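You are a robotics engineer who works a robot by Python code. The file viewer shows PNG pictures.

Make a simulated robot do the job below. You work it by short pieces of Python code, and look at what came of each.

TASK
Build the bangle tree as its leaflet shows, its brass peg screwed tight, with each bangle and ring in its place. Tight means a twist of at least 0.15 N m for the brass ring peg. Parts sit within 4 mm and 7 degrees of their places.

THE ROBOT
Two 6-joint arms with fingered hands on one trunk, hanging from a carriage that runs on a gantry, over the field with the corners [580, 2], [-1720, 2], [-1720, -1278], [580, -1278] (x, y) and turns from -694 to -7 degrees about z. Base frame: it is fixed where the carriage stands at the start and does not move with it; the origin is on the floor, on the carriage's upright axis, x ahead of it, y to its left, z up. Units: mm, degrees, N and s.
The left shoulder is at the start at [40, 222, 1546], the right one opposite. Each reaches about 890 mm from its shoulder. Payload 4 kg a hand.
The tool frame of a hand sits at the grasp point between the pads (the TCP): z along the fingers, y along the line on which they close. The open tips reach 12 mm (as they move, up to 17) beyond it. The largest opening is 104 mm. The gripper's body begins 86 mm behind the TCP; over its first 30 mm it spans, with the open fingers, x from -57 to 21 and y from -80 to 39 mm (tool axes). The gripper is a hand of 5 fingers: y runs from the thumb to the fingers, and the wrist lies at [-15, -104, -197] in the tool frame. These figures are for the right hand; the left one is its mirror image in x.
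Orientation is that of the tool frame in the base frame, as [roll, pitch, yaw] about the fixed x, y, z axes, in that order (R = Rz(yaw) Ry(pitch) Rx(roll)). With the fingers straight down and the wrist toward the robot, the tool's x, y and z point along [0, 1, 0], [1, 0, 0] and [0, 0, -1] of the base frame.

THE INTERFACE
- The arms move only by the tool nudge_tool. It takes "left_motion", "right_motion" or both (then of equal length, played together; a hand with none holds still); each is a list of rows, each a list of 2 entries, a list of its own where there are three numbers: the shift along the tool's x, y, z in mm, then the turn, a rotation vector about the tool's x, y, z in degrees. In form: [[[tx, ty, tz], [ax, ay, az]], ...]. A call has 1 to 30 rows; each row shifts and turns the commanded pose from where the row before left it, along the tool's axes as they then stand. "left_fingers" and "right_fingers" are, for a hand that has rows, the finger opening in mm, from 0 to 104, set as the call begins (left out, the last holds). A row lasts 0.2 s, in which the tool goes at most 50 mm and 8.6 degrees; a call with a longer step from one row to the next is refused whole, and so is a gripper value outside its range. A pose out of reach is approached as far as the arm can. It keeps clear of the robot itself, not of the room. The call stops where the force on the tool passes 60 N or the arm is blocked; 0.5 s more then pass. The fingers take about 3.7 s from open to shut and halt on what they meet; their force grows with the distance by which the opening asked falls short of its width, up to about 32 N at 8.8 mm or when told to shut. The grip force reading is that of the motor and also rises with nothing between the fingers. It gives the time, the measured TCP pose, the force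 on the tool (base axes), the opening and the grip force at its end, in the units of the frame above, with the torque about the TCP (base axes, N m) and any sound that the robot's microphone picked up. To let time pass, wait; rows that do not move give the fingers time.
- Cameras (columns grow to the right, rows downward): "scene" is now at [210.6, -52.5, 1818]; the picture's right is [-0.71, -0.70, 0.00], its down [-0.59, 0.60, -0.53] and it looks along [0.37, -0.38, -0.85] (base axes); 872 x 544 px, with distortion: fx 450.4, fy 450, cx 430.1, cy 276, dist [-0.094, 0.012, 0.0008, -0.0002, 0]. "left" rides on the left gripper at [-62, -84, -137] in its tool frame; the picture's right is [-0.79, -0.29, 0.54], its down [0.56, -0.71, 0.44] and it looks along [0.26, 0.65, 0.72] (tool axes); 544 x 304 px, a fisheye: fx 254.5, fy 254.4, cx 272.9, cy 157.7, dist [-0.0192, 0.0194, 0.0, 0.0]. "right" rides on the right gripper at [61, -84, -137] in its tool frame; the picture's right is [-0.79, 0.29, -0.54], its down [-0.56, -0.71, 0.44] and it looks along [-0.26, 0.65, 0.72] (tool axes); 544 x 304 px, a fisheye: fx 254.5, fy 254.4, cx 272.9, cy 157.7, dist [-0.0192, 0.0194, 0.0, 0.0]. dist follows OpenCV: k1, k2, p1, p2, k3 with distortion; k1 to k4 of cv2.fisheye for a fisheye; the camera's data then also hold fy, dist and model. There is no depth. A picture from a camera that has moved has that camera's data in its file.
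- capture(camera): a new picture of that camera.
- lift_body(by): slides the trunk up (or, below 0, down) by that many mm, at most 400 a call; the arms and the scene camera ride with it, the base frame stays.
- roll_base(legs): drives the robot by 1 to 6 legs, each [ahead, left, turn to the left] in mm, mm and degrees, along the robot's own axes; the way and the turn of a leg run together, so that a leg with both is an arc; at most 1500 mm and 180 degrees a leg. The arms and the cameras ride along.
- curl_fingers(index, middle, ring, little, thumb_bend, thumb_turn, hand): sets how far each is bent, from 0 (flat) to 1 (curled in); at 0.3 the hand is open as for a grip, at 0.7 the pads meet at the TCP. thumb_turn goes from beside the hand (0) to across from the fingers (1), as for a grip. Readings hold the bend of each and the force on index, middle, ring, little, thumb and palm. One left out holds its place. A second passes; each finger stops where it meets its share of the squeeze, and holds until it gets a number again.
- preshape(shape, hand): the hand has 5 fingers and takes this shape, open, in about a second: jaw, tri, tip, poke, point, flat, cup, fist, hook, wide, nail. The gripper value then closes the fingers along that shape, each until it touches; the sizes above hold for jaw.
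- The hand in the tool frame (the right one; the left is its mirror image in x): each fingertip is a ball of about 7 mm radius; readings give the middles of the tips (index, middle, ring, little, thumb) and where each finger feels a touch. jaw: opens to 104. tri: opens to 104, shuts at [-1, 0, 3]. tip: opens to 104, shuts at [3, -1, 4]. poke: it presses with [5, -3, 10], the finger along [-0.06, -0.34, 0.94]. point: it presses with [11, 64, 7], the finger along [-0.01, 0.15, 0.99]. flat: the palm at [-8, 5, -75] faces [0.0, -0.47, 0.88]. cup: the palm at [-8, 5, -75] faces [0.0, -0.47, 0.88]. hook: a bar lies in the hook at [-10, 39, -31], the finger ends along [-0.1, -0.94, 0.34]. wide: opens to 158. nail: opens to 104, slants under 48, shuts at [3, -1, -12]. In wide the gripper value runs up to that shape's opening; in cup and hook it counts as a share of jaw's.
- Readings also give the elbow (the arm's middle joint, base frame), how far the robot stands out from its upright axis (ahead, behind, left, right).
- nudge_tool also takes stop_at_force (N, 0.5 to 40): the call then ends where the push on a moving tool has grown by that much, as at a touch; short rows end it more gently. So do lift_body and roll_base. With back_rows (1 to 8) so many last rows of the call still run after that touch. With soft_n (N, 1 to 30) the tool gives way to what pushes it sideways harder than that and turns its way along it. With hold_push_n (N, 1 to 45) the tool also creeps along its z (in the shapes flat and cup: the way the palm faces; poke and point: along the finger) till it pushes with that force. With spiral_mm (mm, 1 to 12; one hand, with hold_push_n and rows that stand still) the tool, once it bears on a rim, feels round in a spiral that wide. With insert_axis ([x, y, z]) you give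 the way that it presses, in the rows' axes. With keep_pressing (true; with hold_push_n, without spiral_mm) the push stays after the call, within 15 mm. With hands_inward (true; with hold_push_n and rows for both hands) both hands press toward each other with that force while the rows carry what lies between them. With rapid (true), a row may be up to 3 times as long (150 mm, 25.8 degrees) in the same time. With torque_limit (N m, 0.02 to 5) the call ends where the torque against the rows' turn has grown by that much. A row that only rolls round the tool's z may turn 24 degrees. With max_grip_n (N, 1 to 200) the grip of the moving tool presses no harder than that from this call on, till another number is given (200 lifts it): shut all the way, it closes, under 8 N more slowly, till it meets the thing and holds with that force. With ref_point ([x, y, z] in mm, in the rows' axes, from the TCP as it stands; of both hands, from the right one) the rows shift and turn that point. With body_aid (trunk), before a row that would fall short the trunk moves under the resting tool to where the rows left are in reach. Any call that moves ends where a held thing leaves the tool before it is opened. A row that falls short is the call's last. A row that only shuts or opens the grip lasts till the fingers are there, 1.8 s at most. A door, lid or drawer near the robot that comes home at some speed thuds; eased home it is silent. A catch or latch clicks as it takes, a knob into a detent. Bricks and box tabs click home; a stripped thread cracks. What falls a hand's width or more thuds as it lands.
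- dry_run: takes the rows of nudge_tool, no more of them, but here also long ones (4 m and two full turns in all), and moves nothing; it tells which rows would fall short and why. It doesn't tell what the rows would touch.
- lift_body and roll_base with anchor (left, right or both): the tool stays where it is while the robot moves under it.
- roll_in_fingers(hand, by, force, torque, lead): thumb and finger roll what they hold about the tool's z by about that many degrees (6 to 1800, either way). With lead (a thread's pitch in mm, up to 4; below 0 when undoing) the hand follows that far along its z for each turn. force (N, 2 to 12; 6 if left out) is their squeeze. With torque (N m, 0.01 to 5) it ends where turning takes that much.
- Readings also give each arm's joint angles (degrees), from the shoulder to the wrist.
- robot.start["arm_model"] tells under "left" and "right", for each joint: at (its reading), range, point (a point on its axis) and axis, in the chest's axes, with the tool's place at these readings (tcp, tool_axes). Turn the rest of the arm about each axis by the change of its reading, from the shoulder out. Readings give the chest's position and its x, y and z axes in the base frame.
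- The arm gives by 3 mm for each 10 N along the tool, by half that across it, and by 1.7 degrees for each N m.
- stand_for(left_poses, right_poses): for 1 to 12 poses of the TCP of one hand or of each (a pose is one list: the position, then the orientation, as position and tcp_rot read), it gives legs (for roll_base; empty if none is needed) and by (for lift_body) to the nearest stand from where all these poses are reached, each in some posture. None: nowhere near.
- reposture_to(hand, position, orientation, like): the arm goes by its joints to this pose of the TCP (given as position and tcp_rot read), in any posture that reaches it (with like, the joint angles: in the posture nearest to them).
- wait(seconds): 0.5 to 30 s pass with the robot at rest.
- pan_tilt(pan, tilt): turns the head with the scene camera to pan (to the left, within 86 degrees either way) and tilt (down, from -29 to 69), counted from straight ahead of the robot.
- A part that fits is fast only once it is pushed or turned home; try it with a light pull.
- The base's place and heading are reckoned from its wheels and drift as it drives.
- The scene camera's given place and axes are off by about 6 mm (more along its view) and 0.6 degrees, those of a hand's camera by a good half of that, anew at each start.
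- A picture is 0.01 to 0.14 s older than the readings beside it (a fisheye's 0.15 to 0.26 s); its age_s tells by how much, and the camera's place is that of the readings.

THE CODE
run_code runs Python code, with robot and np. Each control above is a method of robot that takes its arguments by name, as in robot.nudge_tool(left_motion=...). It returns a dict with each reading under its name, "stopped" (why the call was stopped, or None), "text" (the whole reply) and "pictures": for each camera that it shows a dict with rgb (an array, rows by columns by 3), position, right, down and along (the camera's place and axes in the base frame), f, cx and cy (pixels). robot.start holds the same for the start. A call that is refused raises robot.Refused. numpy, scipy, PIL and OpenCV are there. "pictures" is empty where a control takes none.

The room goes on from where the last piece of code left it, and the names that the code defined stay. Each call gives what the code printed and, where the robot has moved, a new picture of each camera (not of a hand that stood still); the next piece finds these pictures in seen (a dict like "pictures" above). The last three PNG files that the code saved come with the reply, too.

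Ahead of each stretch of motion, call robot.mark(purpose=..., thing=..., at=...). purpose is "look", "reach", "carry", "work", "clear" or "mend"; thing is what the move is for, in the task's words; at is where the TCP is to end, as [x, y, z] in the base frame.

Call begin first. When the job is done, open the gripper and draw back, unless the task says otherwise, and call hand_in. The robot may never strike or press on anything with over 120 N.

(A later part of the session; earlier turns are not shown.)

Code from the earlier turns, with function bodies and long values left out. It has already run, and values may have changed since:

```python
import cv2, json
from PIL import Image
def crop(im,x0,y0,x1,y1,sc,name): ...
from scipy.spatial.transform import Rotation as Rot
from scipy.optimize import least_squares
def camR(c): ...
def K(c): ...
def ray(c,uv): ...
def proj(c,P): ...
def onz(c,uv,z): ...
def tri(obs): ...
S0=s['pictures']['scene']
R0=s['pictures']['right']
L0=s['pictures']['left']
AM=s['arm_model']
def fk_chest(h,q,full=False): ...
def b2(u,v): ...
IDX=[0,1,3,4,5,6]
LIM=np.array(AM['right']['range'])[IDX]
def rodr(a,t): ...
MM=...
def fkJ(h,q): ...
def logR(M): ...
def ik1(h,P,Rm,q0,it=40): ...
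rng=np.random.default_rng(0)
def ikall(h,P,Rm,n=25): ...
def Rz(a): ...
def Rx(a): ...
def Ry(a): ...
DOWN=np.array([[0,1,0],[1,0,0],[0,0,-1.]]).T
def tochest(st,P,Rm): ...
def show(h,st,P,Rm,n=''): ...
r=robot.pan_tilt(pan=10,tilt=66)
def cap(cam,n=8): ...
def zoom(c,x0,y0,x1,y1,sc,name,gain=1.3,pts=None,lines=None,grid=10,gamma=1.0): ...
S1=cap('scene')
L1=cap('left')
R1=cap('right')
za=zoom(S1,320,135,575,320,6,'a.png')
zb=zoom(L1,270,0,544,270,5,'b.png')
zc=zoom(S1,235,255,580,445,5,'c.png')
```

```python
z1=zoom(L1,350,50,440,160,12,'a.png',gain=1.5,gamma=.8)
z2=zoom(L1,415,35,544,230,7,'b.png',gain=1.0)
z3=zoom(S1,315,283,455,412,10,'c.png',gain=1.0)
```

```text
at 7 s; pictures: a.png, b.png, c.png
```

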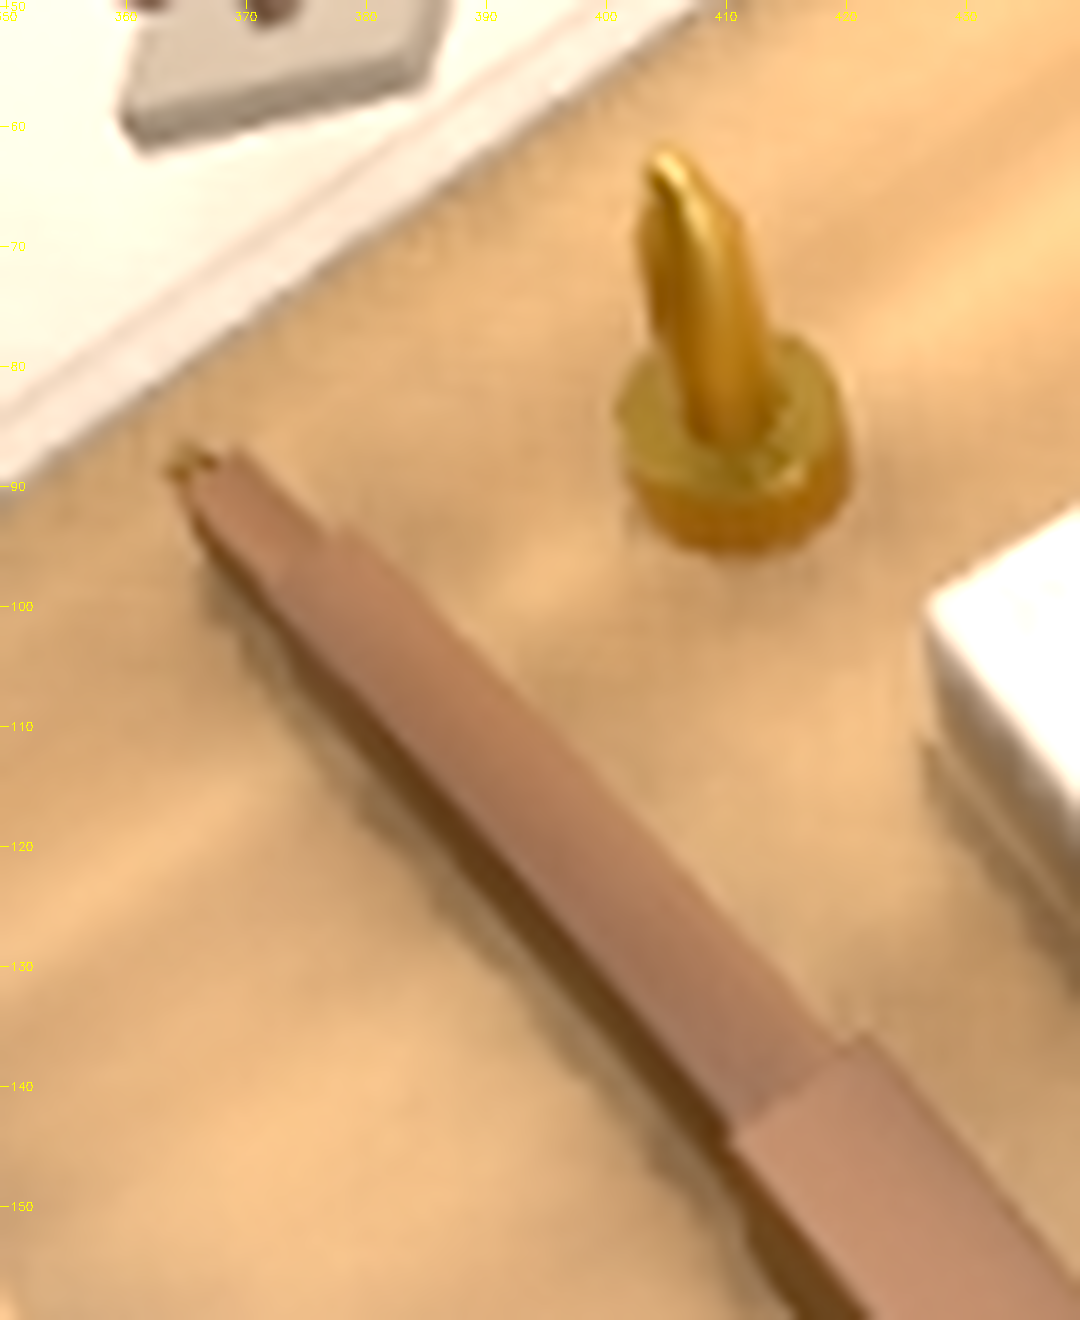

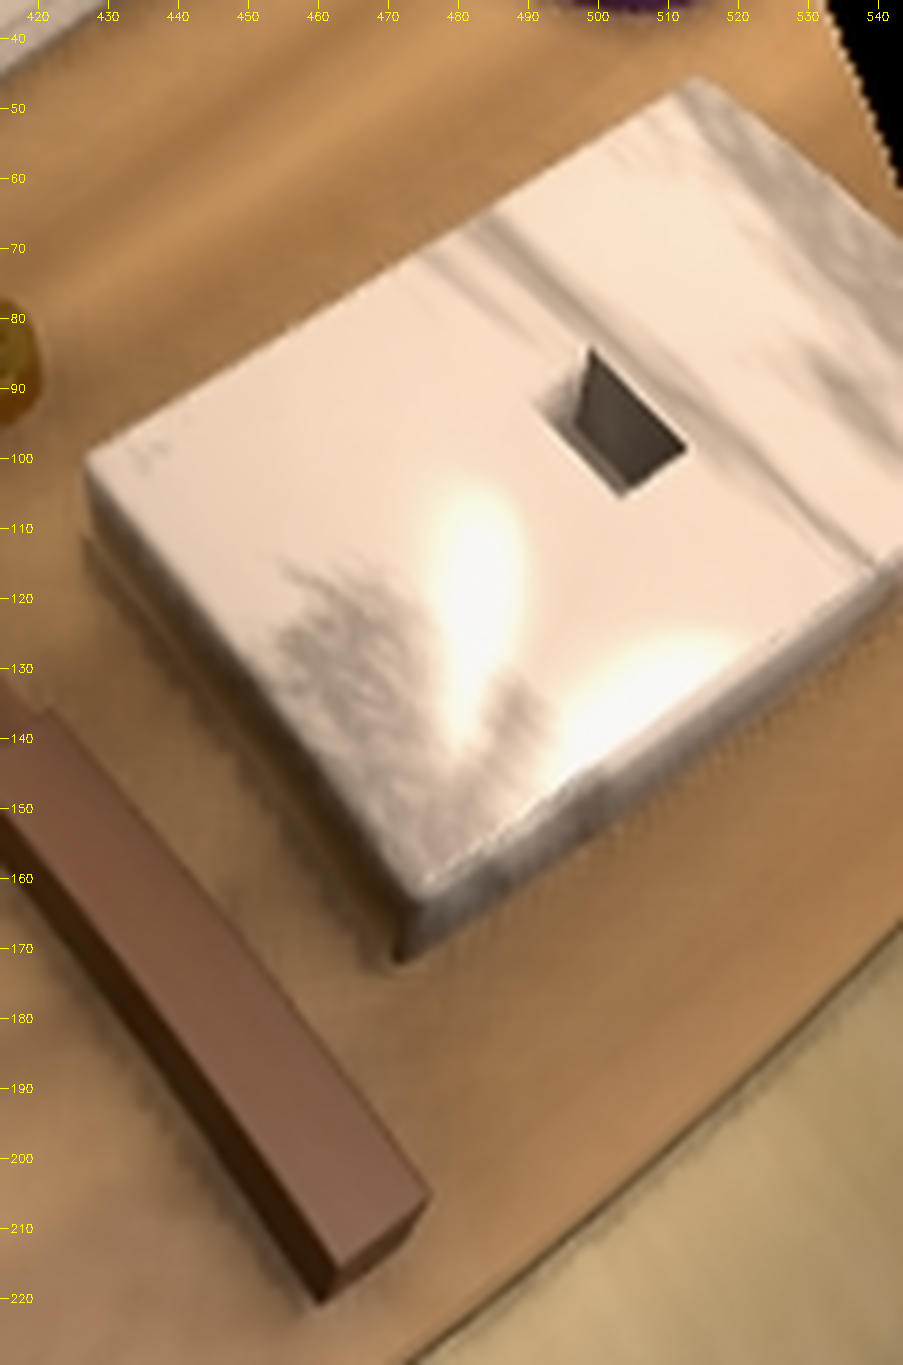

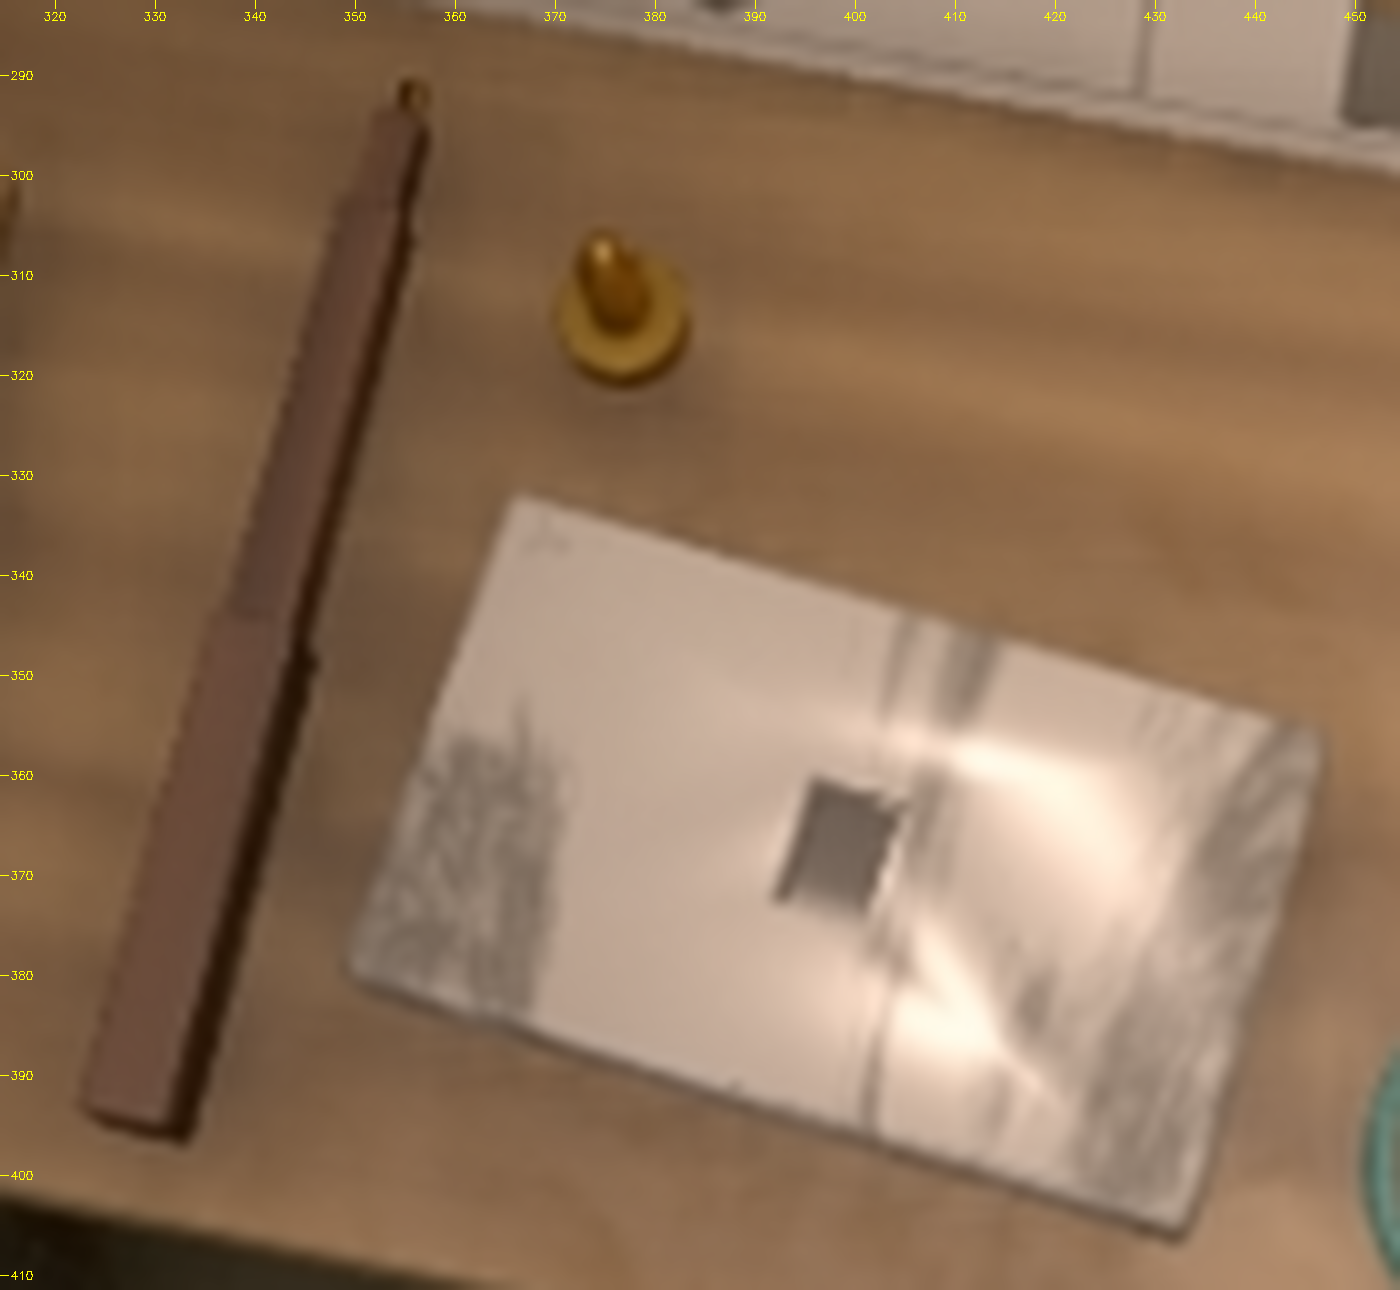

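```python
PT={}
for n,a,b in [('bFL',z2(85,457),z3(514,492)),('bFR',z2(697,73),z3(1327,728)),('bNL',z2(413,897),z3(346,968)),
 ('hFR',z2(592,346),z3(903,802)),('hNR',z2(689,449),z3(866,925)),('hNL',z2(622,498),z3(772,900)),('hFL',z2(533,398),z3(814,775)),
 ('pButtL',z2(340,1268),z3(78,1103)),('pButtR',z2(431,1193),z3(165,1122)),('pStepL',z1(728,1135),z3(215,612)),('pStepR',z1(863,1033),z3(297,625)),
 ('pTipR',z1(238,447),z3(423,118)),('stud',z1(178,455),z3(412,80)),('pegtip',z1(665,150),z3(601,238)),('pink',zb(84,711),zc(297,109)),('purple',zb(1151,105),zc(1232,392)),('leafBL',zb(292,533),zc(489,121)),
 ('Lhub',zb(444,898),zc(339,408)),('Shub',zb(124,1067),zc(139,348))]:
    P,e=tri([(L1,a),(S1,b)]);PT[n]=(a,b);print(n,P,e)
```

```text
bFL [ 600.86 -275.69  806.03] [array([-1.6, -0.8]), array([0.3, 1. ])]
bFR [ 586.6  -439.68  798.96] [array([0.2, 0.1]), array([-0. , -0.2])]
bNL [ 506.5  -264.96  808.48] [array([1., 1.]), array([ 0. , -0.7])]
hFR [ 556.87 -361.92  804.08] [array([0.4, 0.3]), array([-0. , -0.3])]
hNR [ 532.75 -359.56  802.74] [array([0.5, 0.4]), array([-0. , -0.4])]
hNL [ 533.68 -341.21  804.74] [array([0.4, 0.3]), array([-0. , -0.3])]
hFL [ 557.67 -344.44  804.73] [array([-0.4, -0.3]), array([0. , 0.3])]
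pButtL [ 471.82 -223.45  815.13] [array([0.9, 1.4]), array([ 0.2, -0.8])]
pButtR [ 472.15 -239.69  812.5 ] [array([1.1, 1.7]), array([ 0.2, -1. ])]
pStepL [ 566.12 -224.34  809.84] [array([-1.3, -0.7]), array([0.2, 0.8])]
pStepR [ 566.9  -240.34  808.52] [array([-1.2, -0.7]), array([0.2, 0.7])]
pTipR [ 678.07 -237.72  795.37] [array([-2.4, -0.5]), array([0.9, 1.3])]
stud [ 687.18 -232.82  790.77] [array([-2.7, -0.6]), array([1.1, 1.5])]
pegtip [ 648.57 -285.27  826.72] [array([-2.1, -0.7]), array([0.6, 1.2])]
pink [700.5  -93.21 778.02] [array([-4.3,  0.5]), array([2.6, 1.6])]
purple [ 650.33 -499.8   775.03] [array([0.1, 0. ]), array([-0. , -0.1])]
leafBL [ 708.5  -175.48  780.18] [array([-3.3, -0.2]), array([1.6, 1.6])]
Lhub [ 566.9  -157.47  812.76] [array([-3., -1.]), array([0.8, 1.5])]
Shub [577.68 -72.76 805.97] [array([-6. ,  0.7]), array([3. , 1.8])]
at 7 s; pictures: none, as the robot has not moved
```

```python
zs0=zoom(S0,215,145,535,485,4,'a.png',gain=1.4,grid=20)
zr0=zoom(R0,60,0,390,210,5,'b.png',gain=1.4,grid=20)
zl0=zoom(L0,365,0,544,120,8,'c.png',gain=1.3)
```

```text
at 7 s; pictures: a.png, b.png, c.png
```

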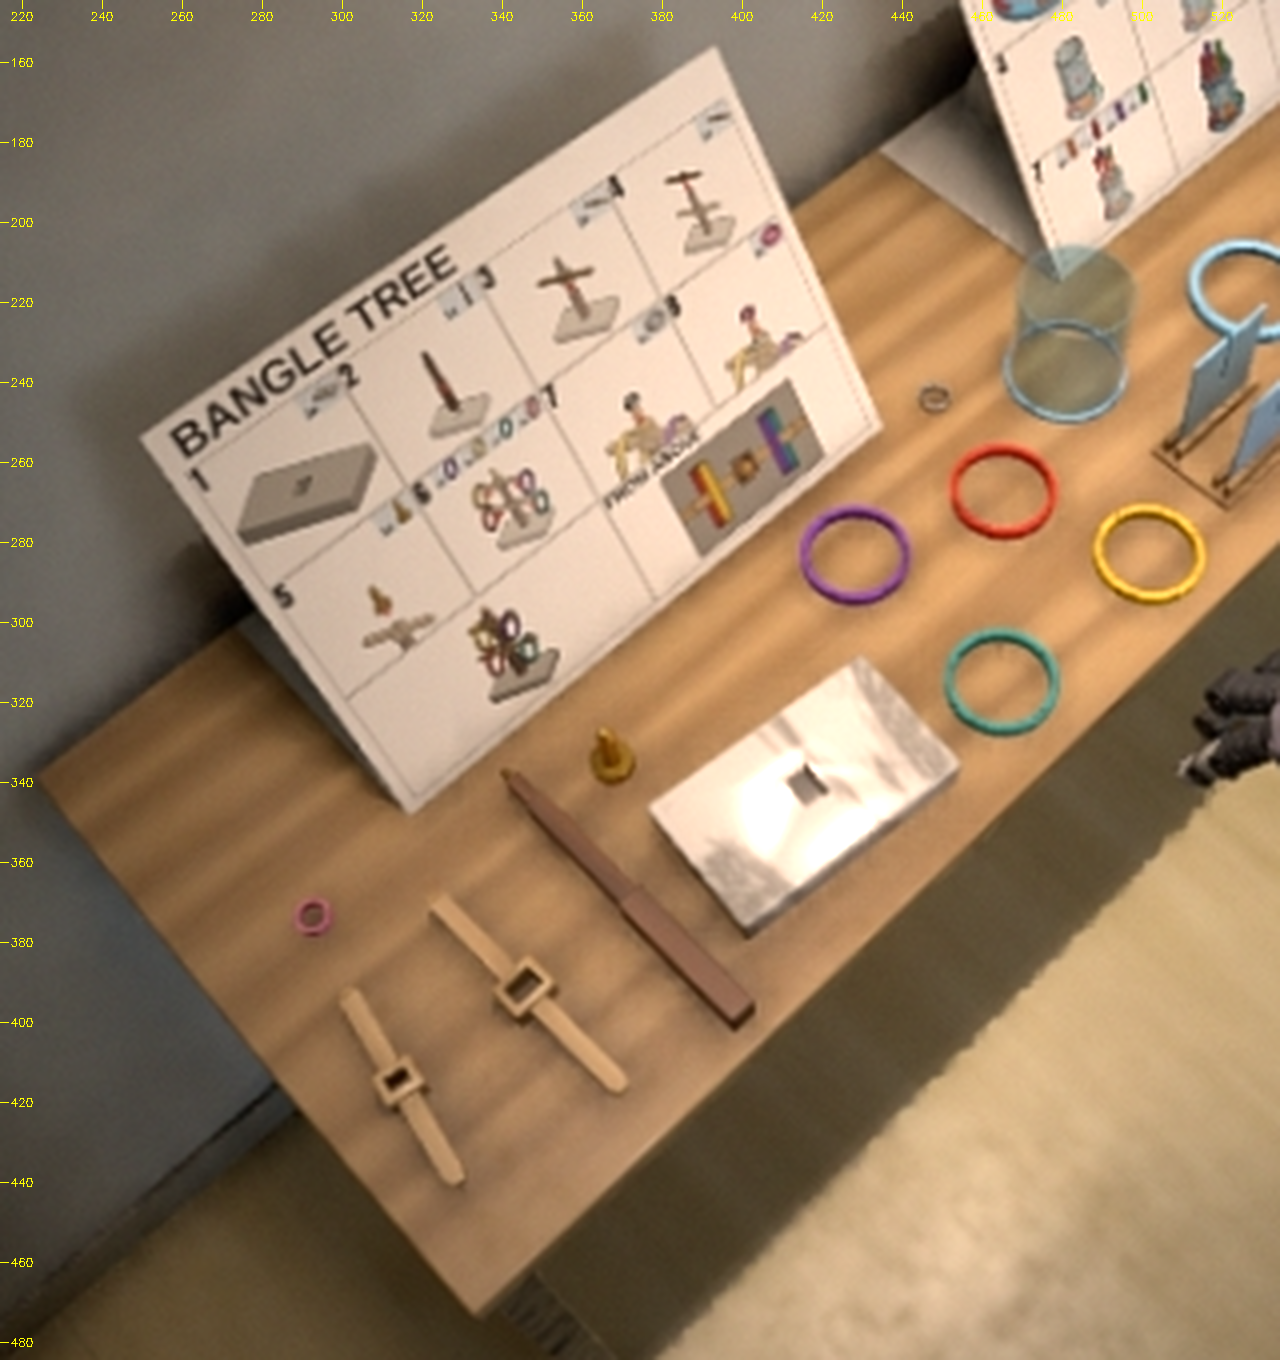

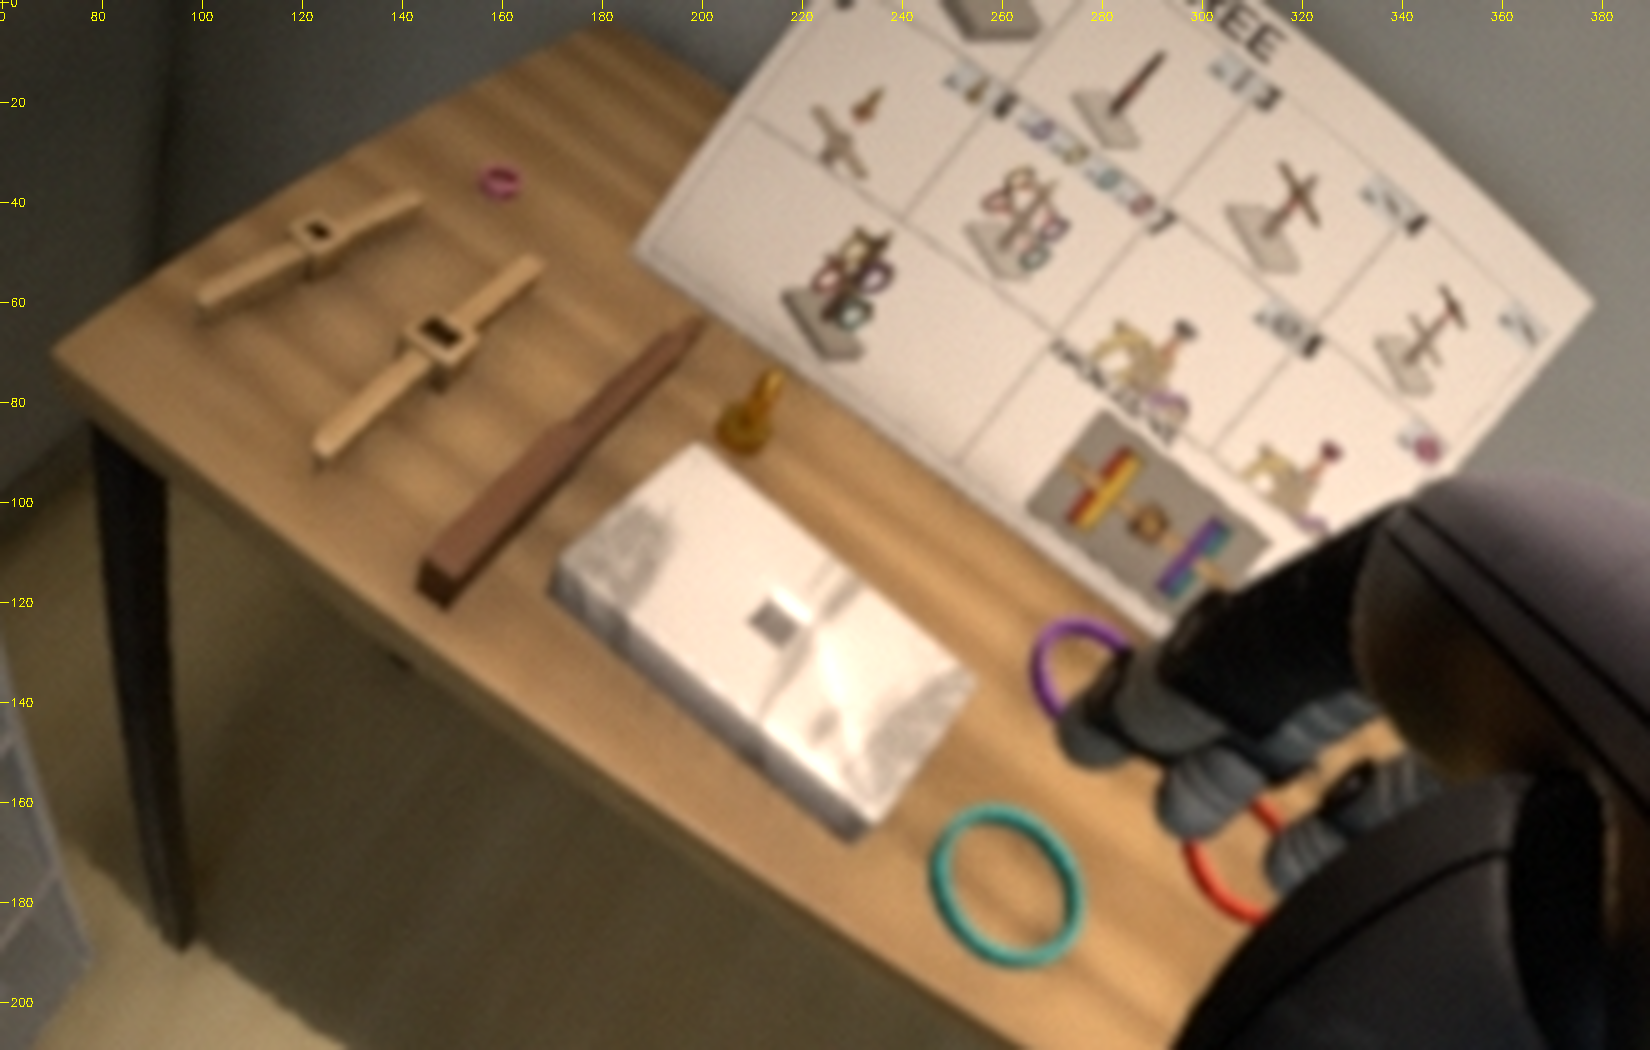

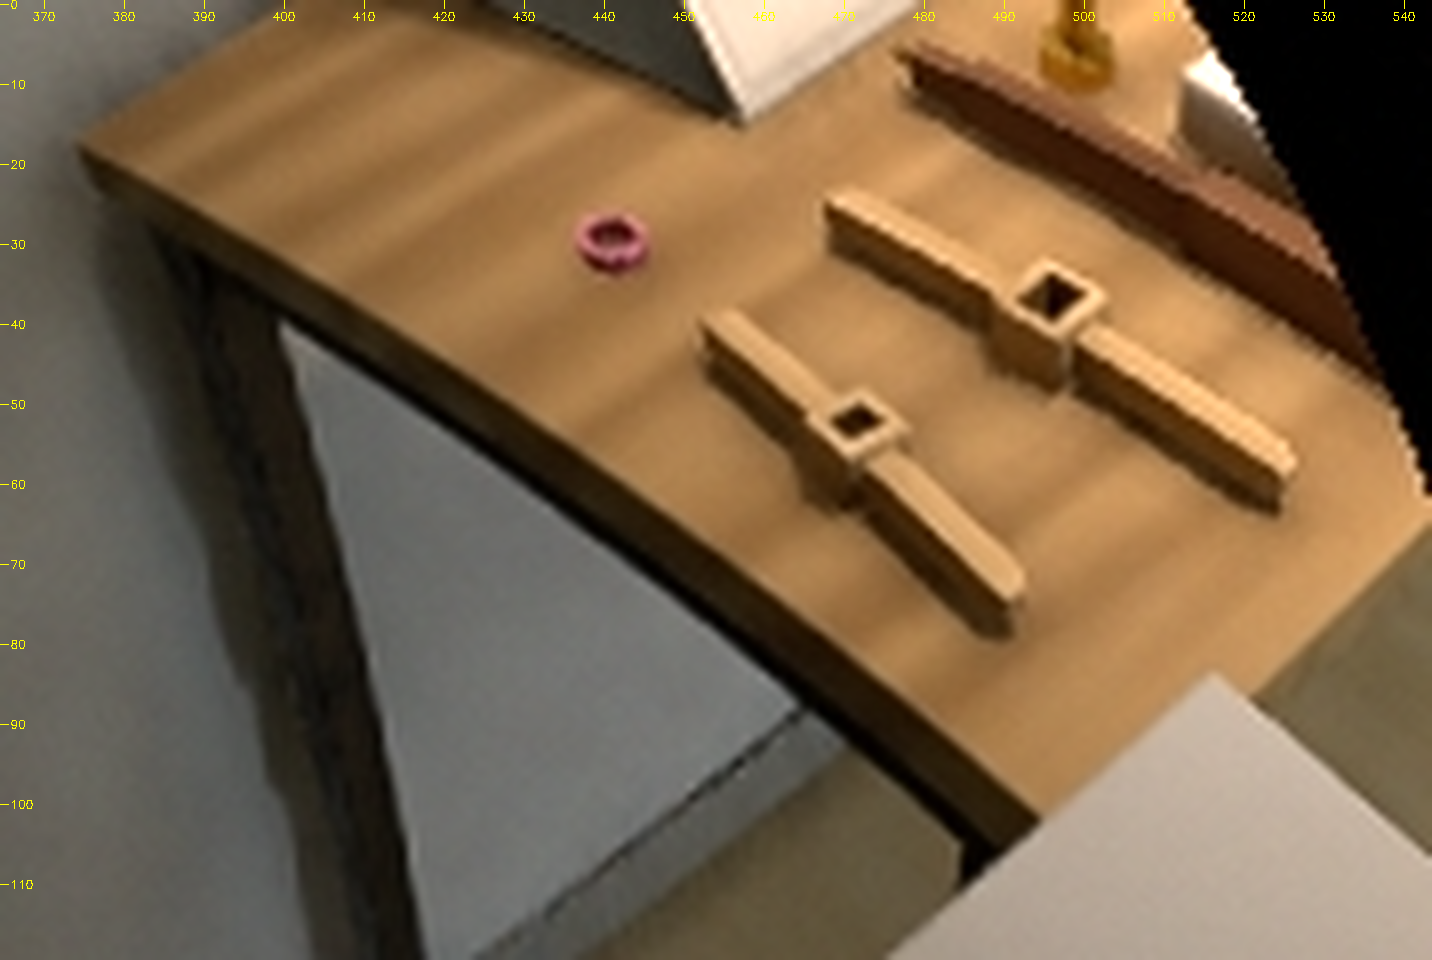

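```python
zs1=zoom(S1,560,180,872,510,4,'a.png',gain=1.2,grid=20)
zr1=zoom(R1,0,0,320,200,5,'b.png',gain=1.4,grid=20)
zs0b=zoom(S0,435,50,655,280,6,'c.png',gain=1.4,grid=20)
```

```text
at 7 s; pictures: a.png, b.png, c.png
```

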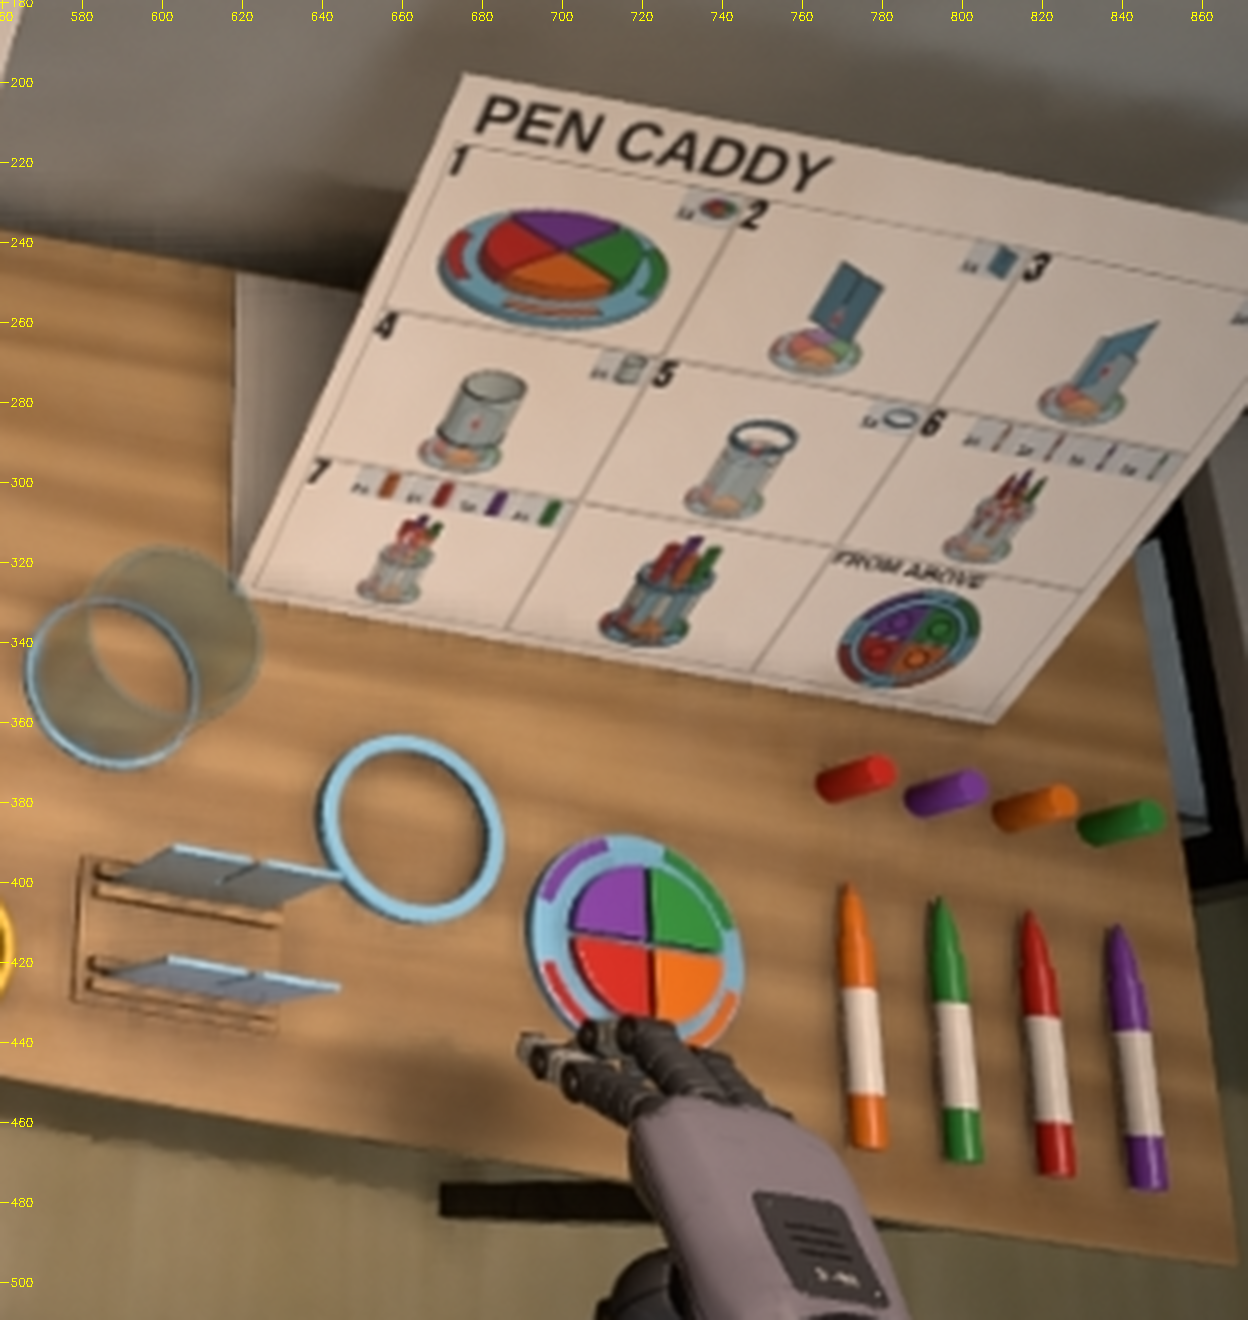

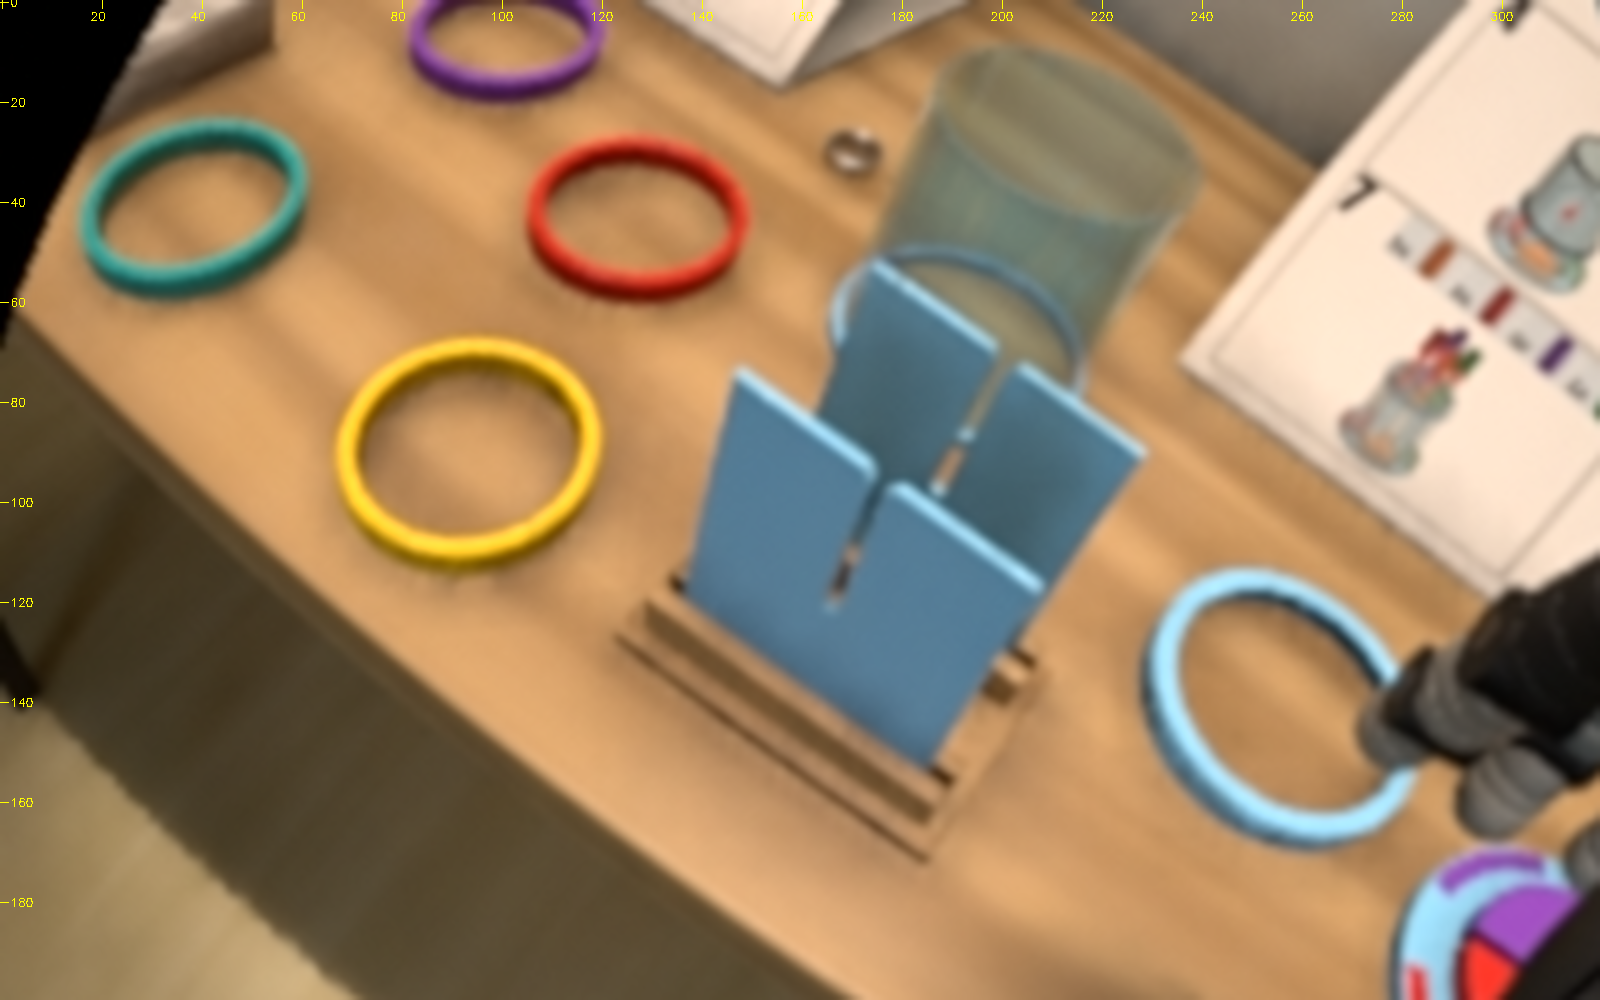

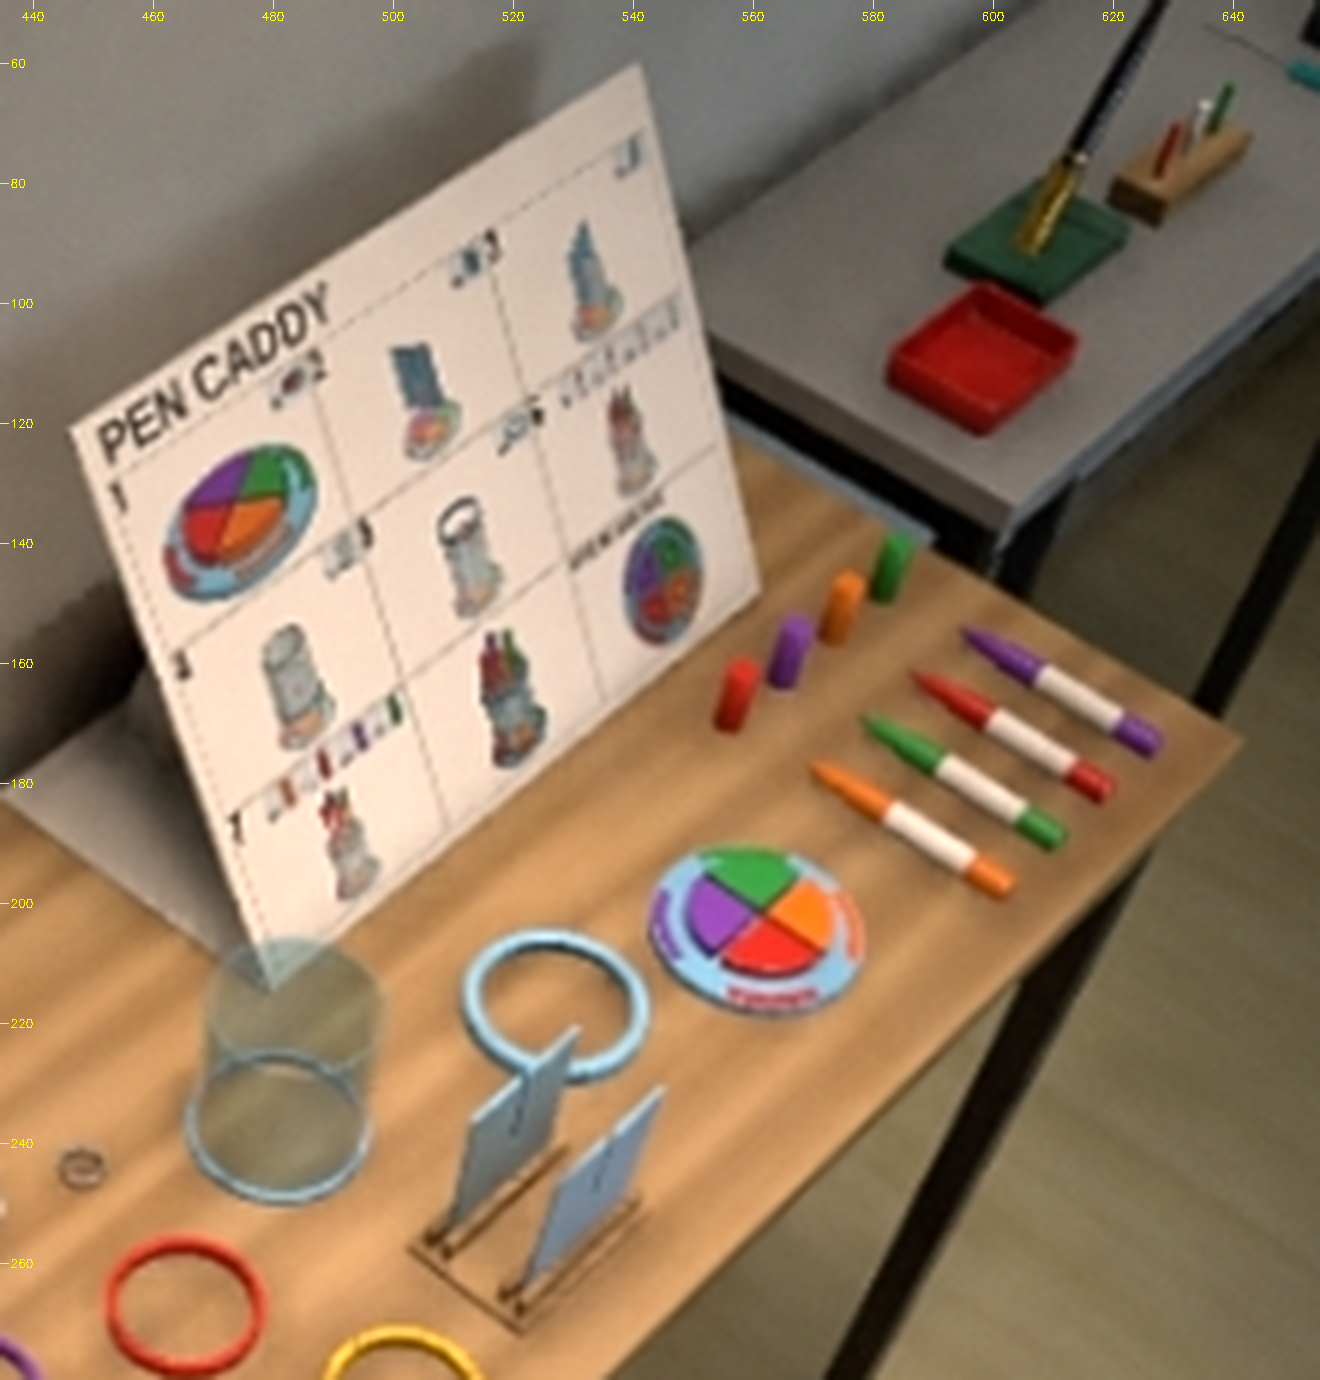

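```python
PICS={'S0':(S0,'scene',0),'R0':(R0,'right',0),'L0':(L0,'left',0),'S1':(S1,'scene',1),'R1':(R1,'right',1),'L1':(L1,'left',1)}
OBS={}
def add(pic,z,**kw):
    for n,p in kw.items(): OBS[(pic,n)]=np.array(z(*p) if z else p)
for n,(a,b) in PT.items(): OBS[('L1',n)]=np.array(a);OBS[('S1',n)]=np.array(b)
add('S0',zs0,leafTL=(138,438),leafTR=(716,46),leafBR=(884,428),leafBL=(409,815),tFL=(38,777),tNL=(476,1314),pink=(313,916),Lhub=(524,986),Shub=(397,1078),bFL=(648,807),bFR=(862,656),bNR=(960,765),bNL=(747,925),purple=(855,554),teal=(1002,681),red=(1003,491),yellow=(1149,553),silver=(934,398),pegtip=(604,731),pButtL=(730,1022),pButtR=(754,1004),stud=(503,769),gBL=(701,558),gTL=(660,486),gTR=(790,377),gBR=(826,447),x56=(476,594))
add('R0',zr0,leafTR=(1596,303),leafBL=(631,253),tFL=(604,20),tNL=(50,351),pink=(501,182),Lhub=(440,332),Shub=(317,231),bFL=(697,440),bFR=(979,681),bNR=(873,823),bNL=(556,558),teal=(1006,885),pegtip=(774,372),pButtL=(423,558),pButtR=(449,580),gBL=(1025,508),gTL=(1104,408),gTR=(1273,543),x56=(903,217))
add('L0',zl0,tFL=(76,146),leafBL=(746,124),pink=(613,241),Lhub=(1050,295),Shub=(856,420))
add('S1',za,leafTL=(44,50),leafTR=(1478,266),leafBR=(1247,1068),gBL=(774,962),gTL=(797,801),gTR=(1146,860),gBR=(1107,1018),x56=(382,691))
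add('S1',zc,teal=(1179,725),red=(1488,524),yellow=(1544,804),silver=(1568,326))
add('S1',z3,bNR=(1188,1234))
add('L1',zb,gBL=(862,94),x56=(397,77))
add('S1',zs1,cTL=(464,72),cBL=(232,593),cBR=(994,724),tNR=(1239,1266),disc=(649,944),d1L=(175,848),d2L=(168,959),d2R=(341,987),bring=(411,828))
add('R1',zr1,teal=(194,207),red=(638,218),yellow=(468,451),silver=(853,153),leafBR=(781,88),cBL=(1178,360),d1L=(873,262),d2L=(737,370),d2R=(1043,588),d1R=(1146,454))
add('S0',zs0b,cTL=(68,429),cBL=(271,993),cBR=(762,592),tNR=(1243,740),disc=(762,912),d1L=(472,1121),d2L=(559,1187),d2R=(664,1087),d1R=(579,1027),bring=(556,1003))
FLAT={'tFL':0,'tNL':0,'tNR':0,'teal':4,'red':4,'yellow':4,'purple':4,'pink':3,'silver':3}
SAME=[['bFL','bFR','bNL','bNR','hFL','hFR','hNL','hNR'],['leafBL','leafBR','cBL','cBR'],['leafTL','leafTR']]
CAL={k:np.zeros(9) for k in ['scene','left','right']}
def corr(c,cam,cal=None,pe=None,so=None):
    m=(cal or CAL)[cam];c=dict(c);Rc=camR(c)
    p=c['position']+Rc@m[:3];Rc=Rc@cv2.Rodrigues(np.radians(m[3:6]))[0]
    if pe is not None: p=p+pe[:3];Rc=Rc@cv2.Rodrigues(np.radians(pe[3:6]))[0]
    if so is not None:
        A=rodr((0,0,1),np.radians(so[2]));o=np.array([150,-450,0]);p=A@(p-o)+o+[so[0],so[1],0];Rc=A@Rc
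    c.update(position=p,right=Rc[:,0],down=Rc[:,1],along=Rc[:,2],f=c['f']*(1+m[6]/100),fy=c['fy']*(1+m[6]/100),cx=c['cx']+m[7],cy=c['cy']+m[8]);return c
KNOWN={}
def bundle(ref,tz=None,verbose=True):
    global CAL,W,CP,TZ,SO
    names=sorted({n for p,n in OBS if sum(m==n for q,m in OBS)>1});pics=list(PICS);stands=sorted({v[2] for v in PICS.values()}-{ref})
    P0=[tri([(PICS[p][0],uv) for (p,m),uv in OBS.items() if m==n])[0] for n in names]
    per={p:([names.index(n) for (q,n) in OBS if q==p and n in names],np.array([uv for (q,n),uv in OBS.items() if q==p and n in names])) for p in pics}
    n1=27;n2=n1+6*len(pics);n3=n2+3*len(stands)
    def un(x):
        cal=dict(scene=x[:9],left=x[9:18],right=x[18:27]);pe=x[n1:n2].reshape(-1,6);so=dict(zip(stands,x[n2:n3].reshape(-1,3)))
        return cal,pe,so,x[n3],x[n3+1:].reshape(-1,3)
    def res(x,out=None):
        cal,pe,so,t,P=un(x);r=[]
        for i,p in enumerate(pics):
            c,cam,st=PICS[p];cc=corr(c,cam,cal,pe[i],so.get(st))
            if len(per[p][0]):
                e=proj(cc,P[per[p][0]])-per[p][1];r.append(e.ravel()/0.4)
            else: e=np.zeros((0,2))
            if out is not None: out[p]=(cc,e)
            r.append(pe[i]/np.array([1,1,1,.15,.15,.15]))
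        r.append(cal['scene']/[4,4,7,.4,.4,.4,.4,1,1]);r+= [cal[k]/[2,2,3,.25,.25,.25,.4,1,1] for k in('left','right')]
        r+=[v/[5,5,.4] for v in so.values()]
        r.append([(P[names.index(n),2]-t-h)/.7 for n,h in FLAT.items() if n in names])
        for g in SAME:
            zz=np.array([P[names.index(n),2] for n in g if n in names]);r.append((zz-zz.mean())/.4)
        if tz is not None:r.append([(t-tz)/.5])
        for n,(v,sg) in KNOWN.items(): r.append((P[names.index(n)]-v)/sg)
        return np.concatenate(r)
    x0=np.r_[np.zeros(n3),755,np.ravel(P0)]
    o=least_squares(res,x0,loss='soft_l1',f_scale=2,x_scale='jac',max_nfev=60);out={};res(o.x,out)
    CAL,pe,SO,TZ,P=un(o.x);W=dict(zip(names,P));CP={p:v[0] for p,v in out.items()}
    sd=np.sqrt(np.diag(np.linalg.inv(o.jac.T@o.jac)))
    print('cal',CAL,'\nstands',SO,'table',TZ,'+-',sd[n3])
    for i,p in enumerate(pics):
        e=out[p][1]
        if len(e):print(p,'rms %.2f'%np.sqrt((e**2).mean()),pe[i],[(names[j],np.round(v,1).tolist()) for j,v in zip(per[p][0],e) if np.abs(v).max()>1])
    if verbose:
        for j,n in enumerate(names):print(n,W[n],sd[n3+1+3*j:n3+4+3*j])
bundle(1)
```

```text
cal {'scene': array([ 8.57,  0.77,  6.93,  0.12, -0.05, -0.3 ,  0.04, -0.43, -0.55]), 'left': array([-0.8 ,  2.14, -0.56,  0.17, -0.05,  0.17, -0.11,  0.4 ,  0.62]), 'right': array([ 0.46, -0.78, -0.48, -0.08, -0.02,  0.08, -0.04, -0.09,  0.37])} 
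stands {0: array([ 1.39,  0.34, -0.01])} table 764.3158431479507 +- 2.8777457111312557
S0 rms 0.30 [ 0.12  0.05 -0.13 -0.01 -0.02 -0.02] [('gTL', [-0.1, -1.3])]
R0 rms 0.38 [ 0.03  0.02  0.45  0.02 -0.05 -0.02] [('pegtip', [1.2, -0.9])]
L0 rms 0.22 [-0.1  -0.05 -0.29 -0.    0.04  0.09] []
S1 rms 0.21 [ 0.06 -0.5  -0.    0.03  0.01 -0.02] []
R1 rms 0.09 [ 0.1   0.01 -0.26 -0.05  0.04  0.05] []
L1 rms 0.24 [-0.22  0.47  0.23  0.06 -0.06 -0.03] []
Lhub [ 578.14 -156.67  785.54] [2.58 2.25 2.97]
Shub [586.4  -69.53 785.45] [2.69 2.54 2.89]
bFL [ 609.47 -282.4   789.71] [2.49 1.99 2.74]
bFR [ 591.49 -449.44  789.54] [2.41 1.86 2.74]
bNL [ 511.89 -271.66  789.39] [2.26 1.93 2.74]
bNR [ 492.75 -438.57  789.6 ] [2.2  1.79 2.75]
bring [ 607.75 -879.53  775.28] [3.3  4.26 6.37]
cBL [ 717.21 -788.66  767.85] [3.12 2.65 3.01]
cBR [  715.78 -1210.6    767.84] [3.89 5.02 3.03]
cTL [ 870.25 -790.47 1026.5 ] [4.88 3.81 4.91]
d1L [ 557.98 -730.2   862.76] [2.38 2.09 2.54]
d1R [ 558.24 -806.6   862.44] [2.77 2.3  2.77]
d2L [ 509.94 -730.01  861.9 ] [2.25 2.04 2.54]
d2R [ 510.22 -806.75  861.54] [2.43 2.23 2.7 ]
disc [ 567.07 -994.88  784.97] [3.35 5.48 6.98]
gBL [ 722.63 -430.39  778.59] [2.89 2.05 3.08]
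gBR [ 717.22 -544.98  795.42] [3.55 2.27 5.54]
gTL [ 756.8  -429.96  836.2 ] [3.05 2.11 3.26]
gTR [ 757.15 -547.31  836.55] [3.09 2.18 3.29]
hFL [ 563.75 -353.7   789.73] [2.35 1.89 2.74]
hFR [ 563.21 -371.57  789.79] [2.33 1.89 2.74]
hNL [ 539.21 -350.33  789.67] [2.27 1.86 2.74]
hNR [ 537.69 -368.59  789.55] [2.27 1.85 2.74]
leafBL [ 718.26 -178.03  767.8 ] [2.98 2.4  3.  ]
leafBR [ 717.18 -598.63  767.85] [2.92 2.18 3.02]
leafTL [ 869.54 -177.   1027.99] [3.24 2.74 2.66]
leafTR [ 868.66 -599.3  1028.  ] [3.29 2.41 2.65]
pButtL [ 476.71 -228.35  785.21] [2.26 1.98 2.95]
pButtR [ 476.34 -245.27  786.26] [2.24 1.95 2.89]
pStepL [ 575.79 -228.72  787.28] [2.52 2.08 3.16]
pStepR [ 575.96 -245.65  787.44] [2.49 2.05 3.1 ]
pTipR [ 687.52 -242.27  782.4 ] [2.91 2.21 3.14]
pegtip [ 656.73 -291.63  814.16] [2.63 2.06 2.9 ]
pink [707.99 -94.5  767.74] [3.02 2.62 2.92]
purple [ 655.94 -509.01  768.08] [2.65 2.   2.94]
red [ 619.79 -617.82  768.3 ] [2.56 2.05 2.92]
silver [ 709.37 -642.78  767.38] [2.92 2.23 2.95]
stud [ 696.74 -237.34  777.83] [2.9  2.23 3.14]
tFL [911.35 -19.83 764.05] [4.06 3.22 2.99]
tNL [461.13 -19.95 764.15] [2.62 2.67 2.94]
tNR [  457.89 -1315.16   764.32] [3.52 5.46 2.96]
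teal [ 520.13 -507.42  768.28] [2.24 1.82 2.89]
x56 [ 766.1  -287.58  850.31] [2.95 2.23 2.81]
yellow [ 514.5  -649.87  768.54] [2.26 1.97 2.88]
at 7 s; pictures: none, as the robot has not moved
```

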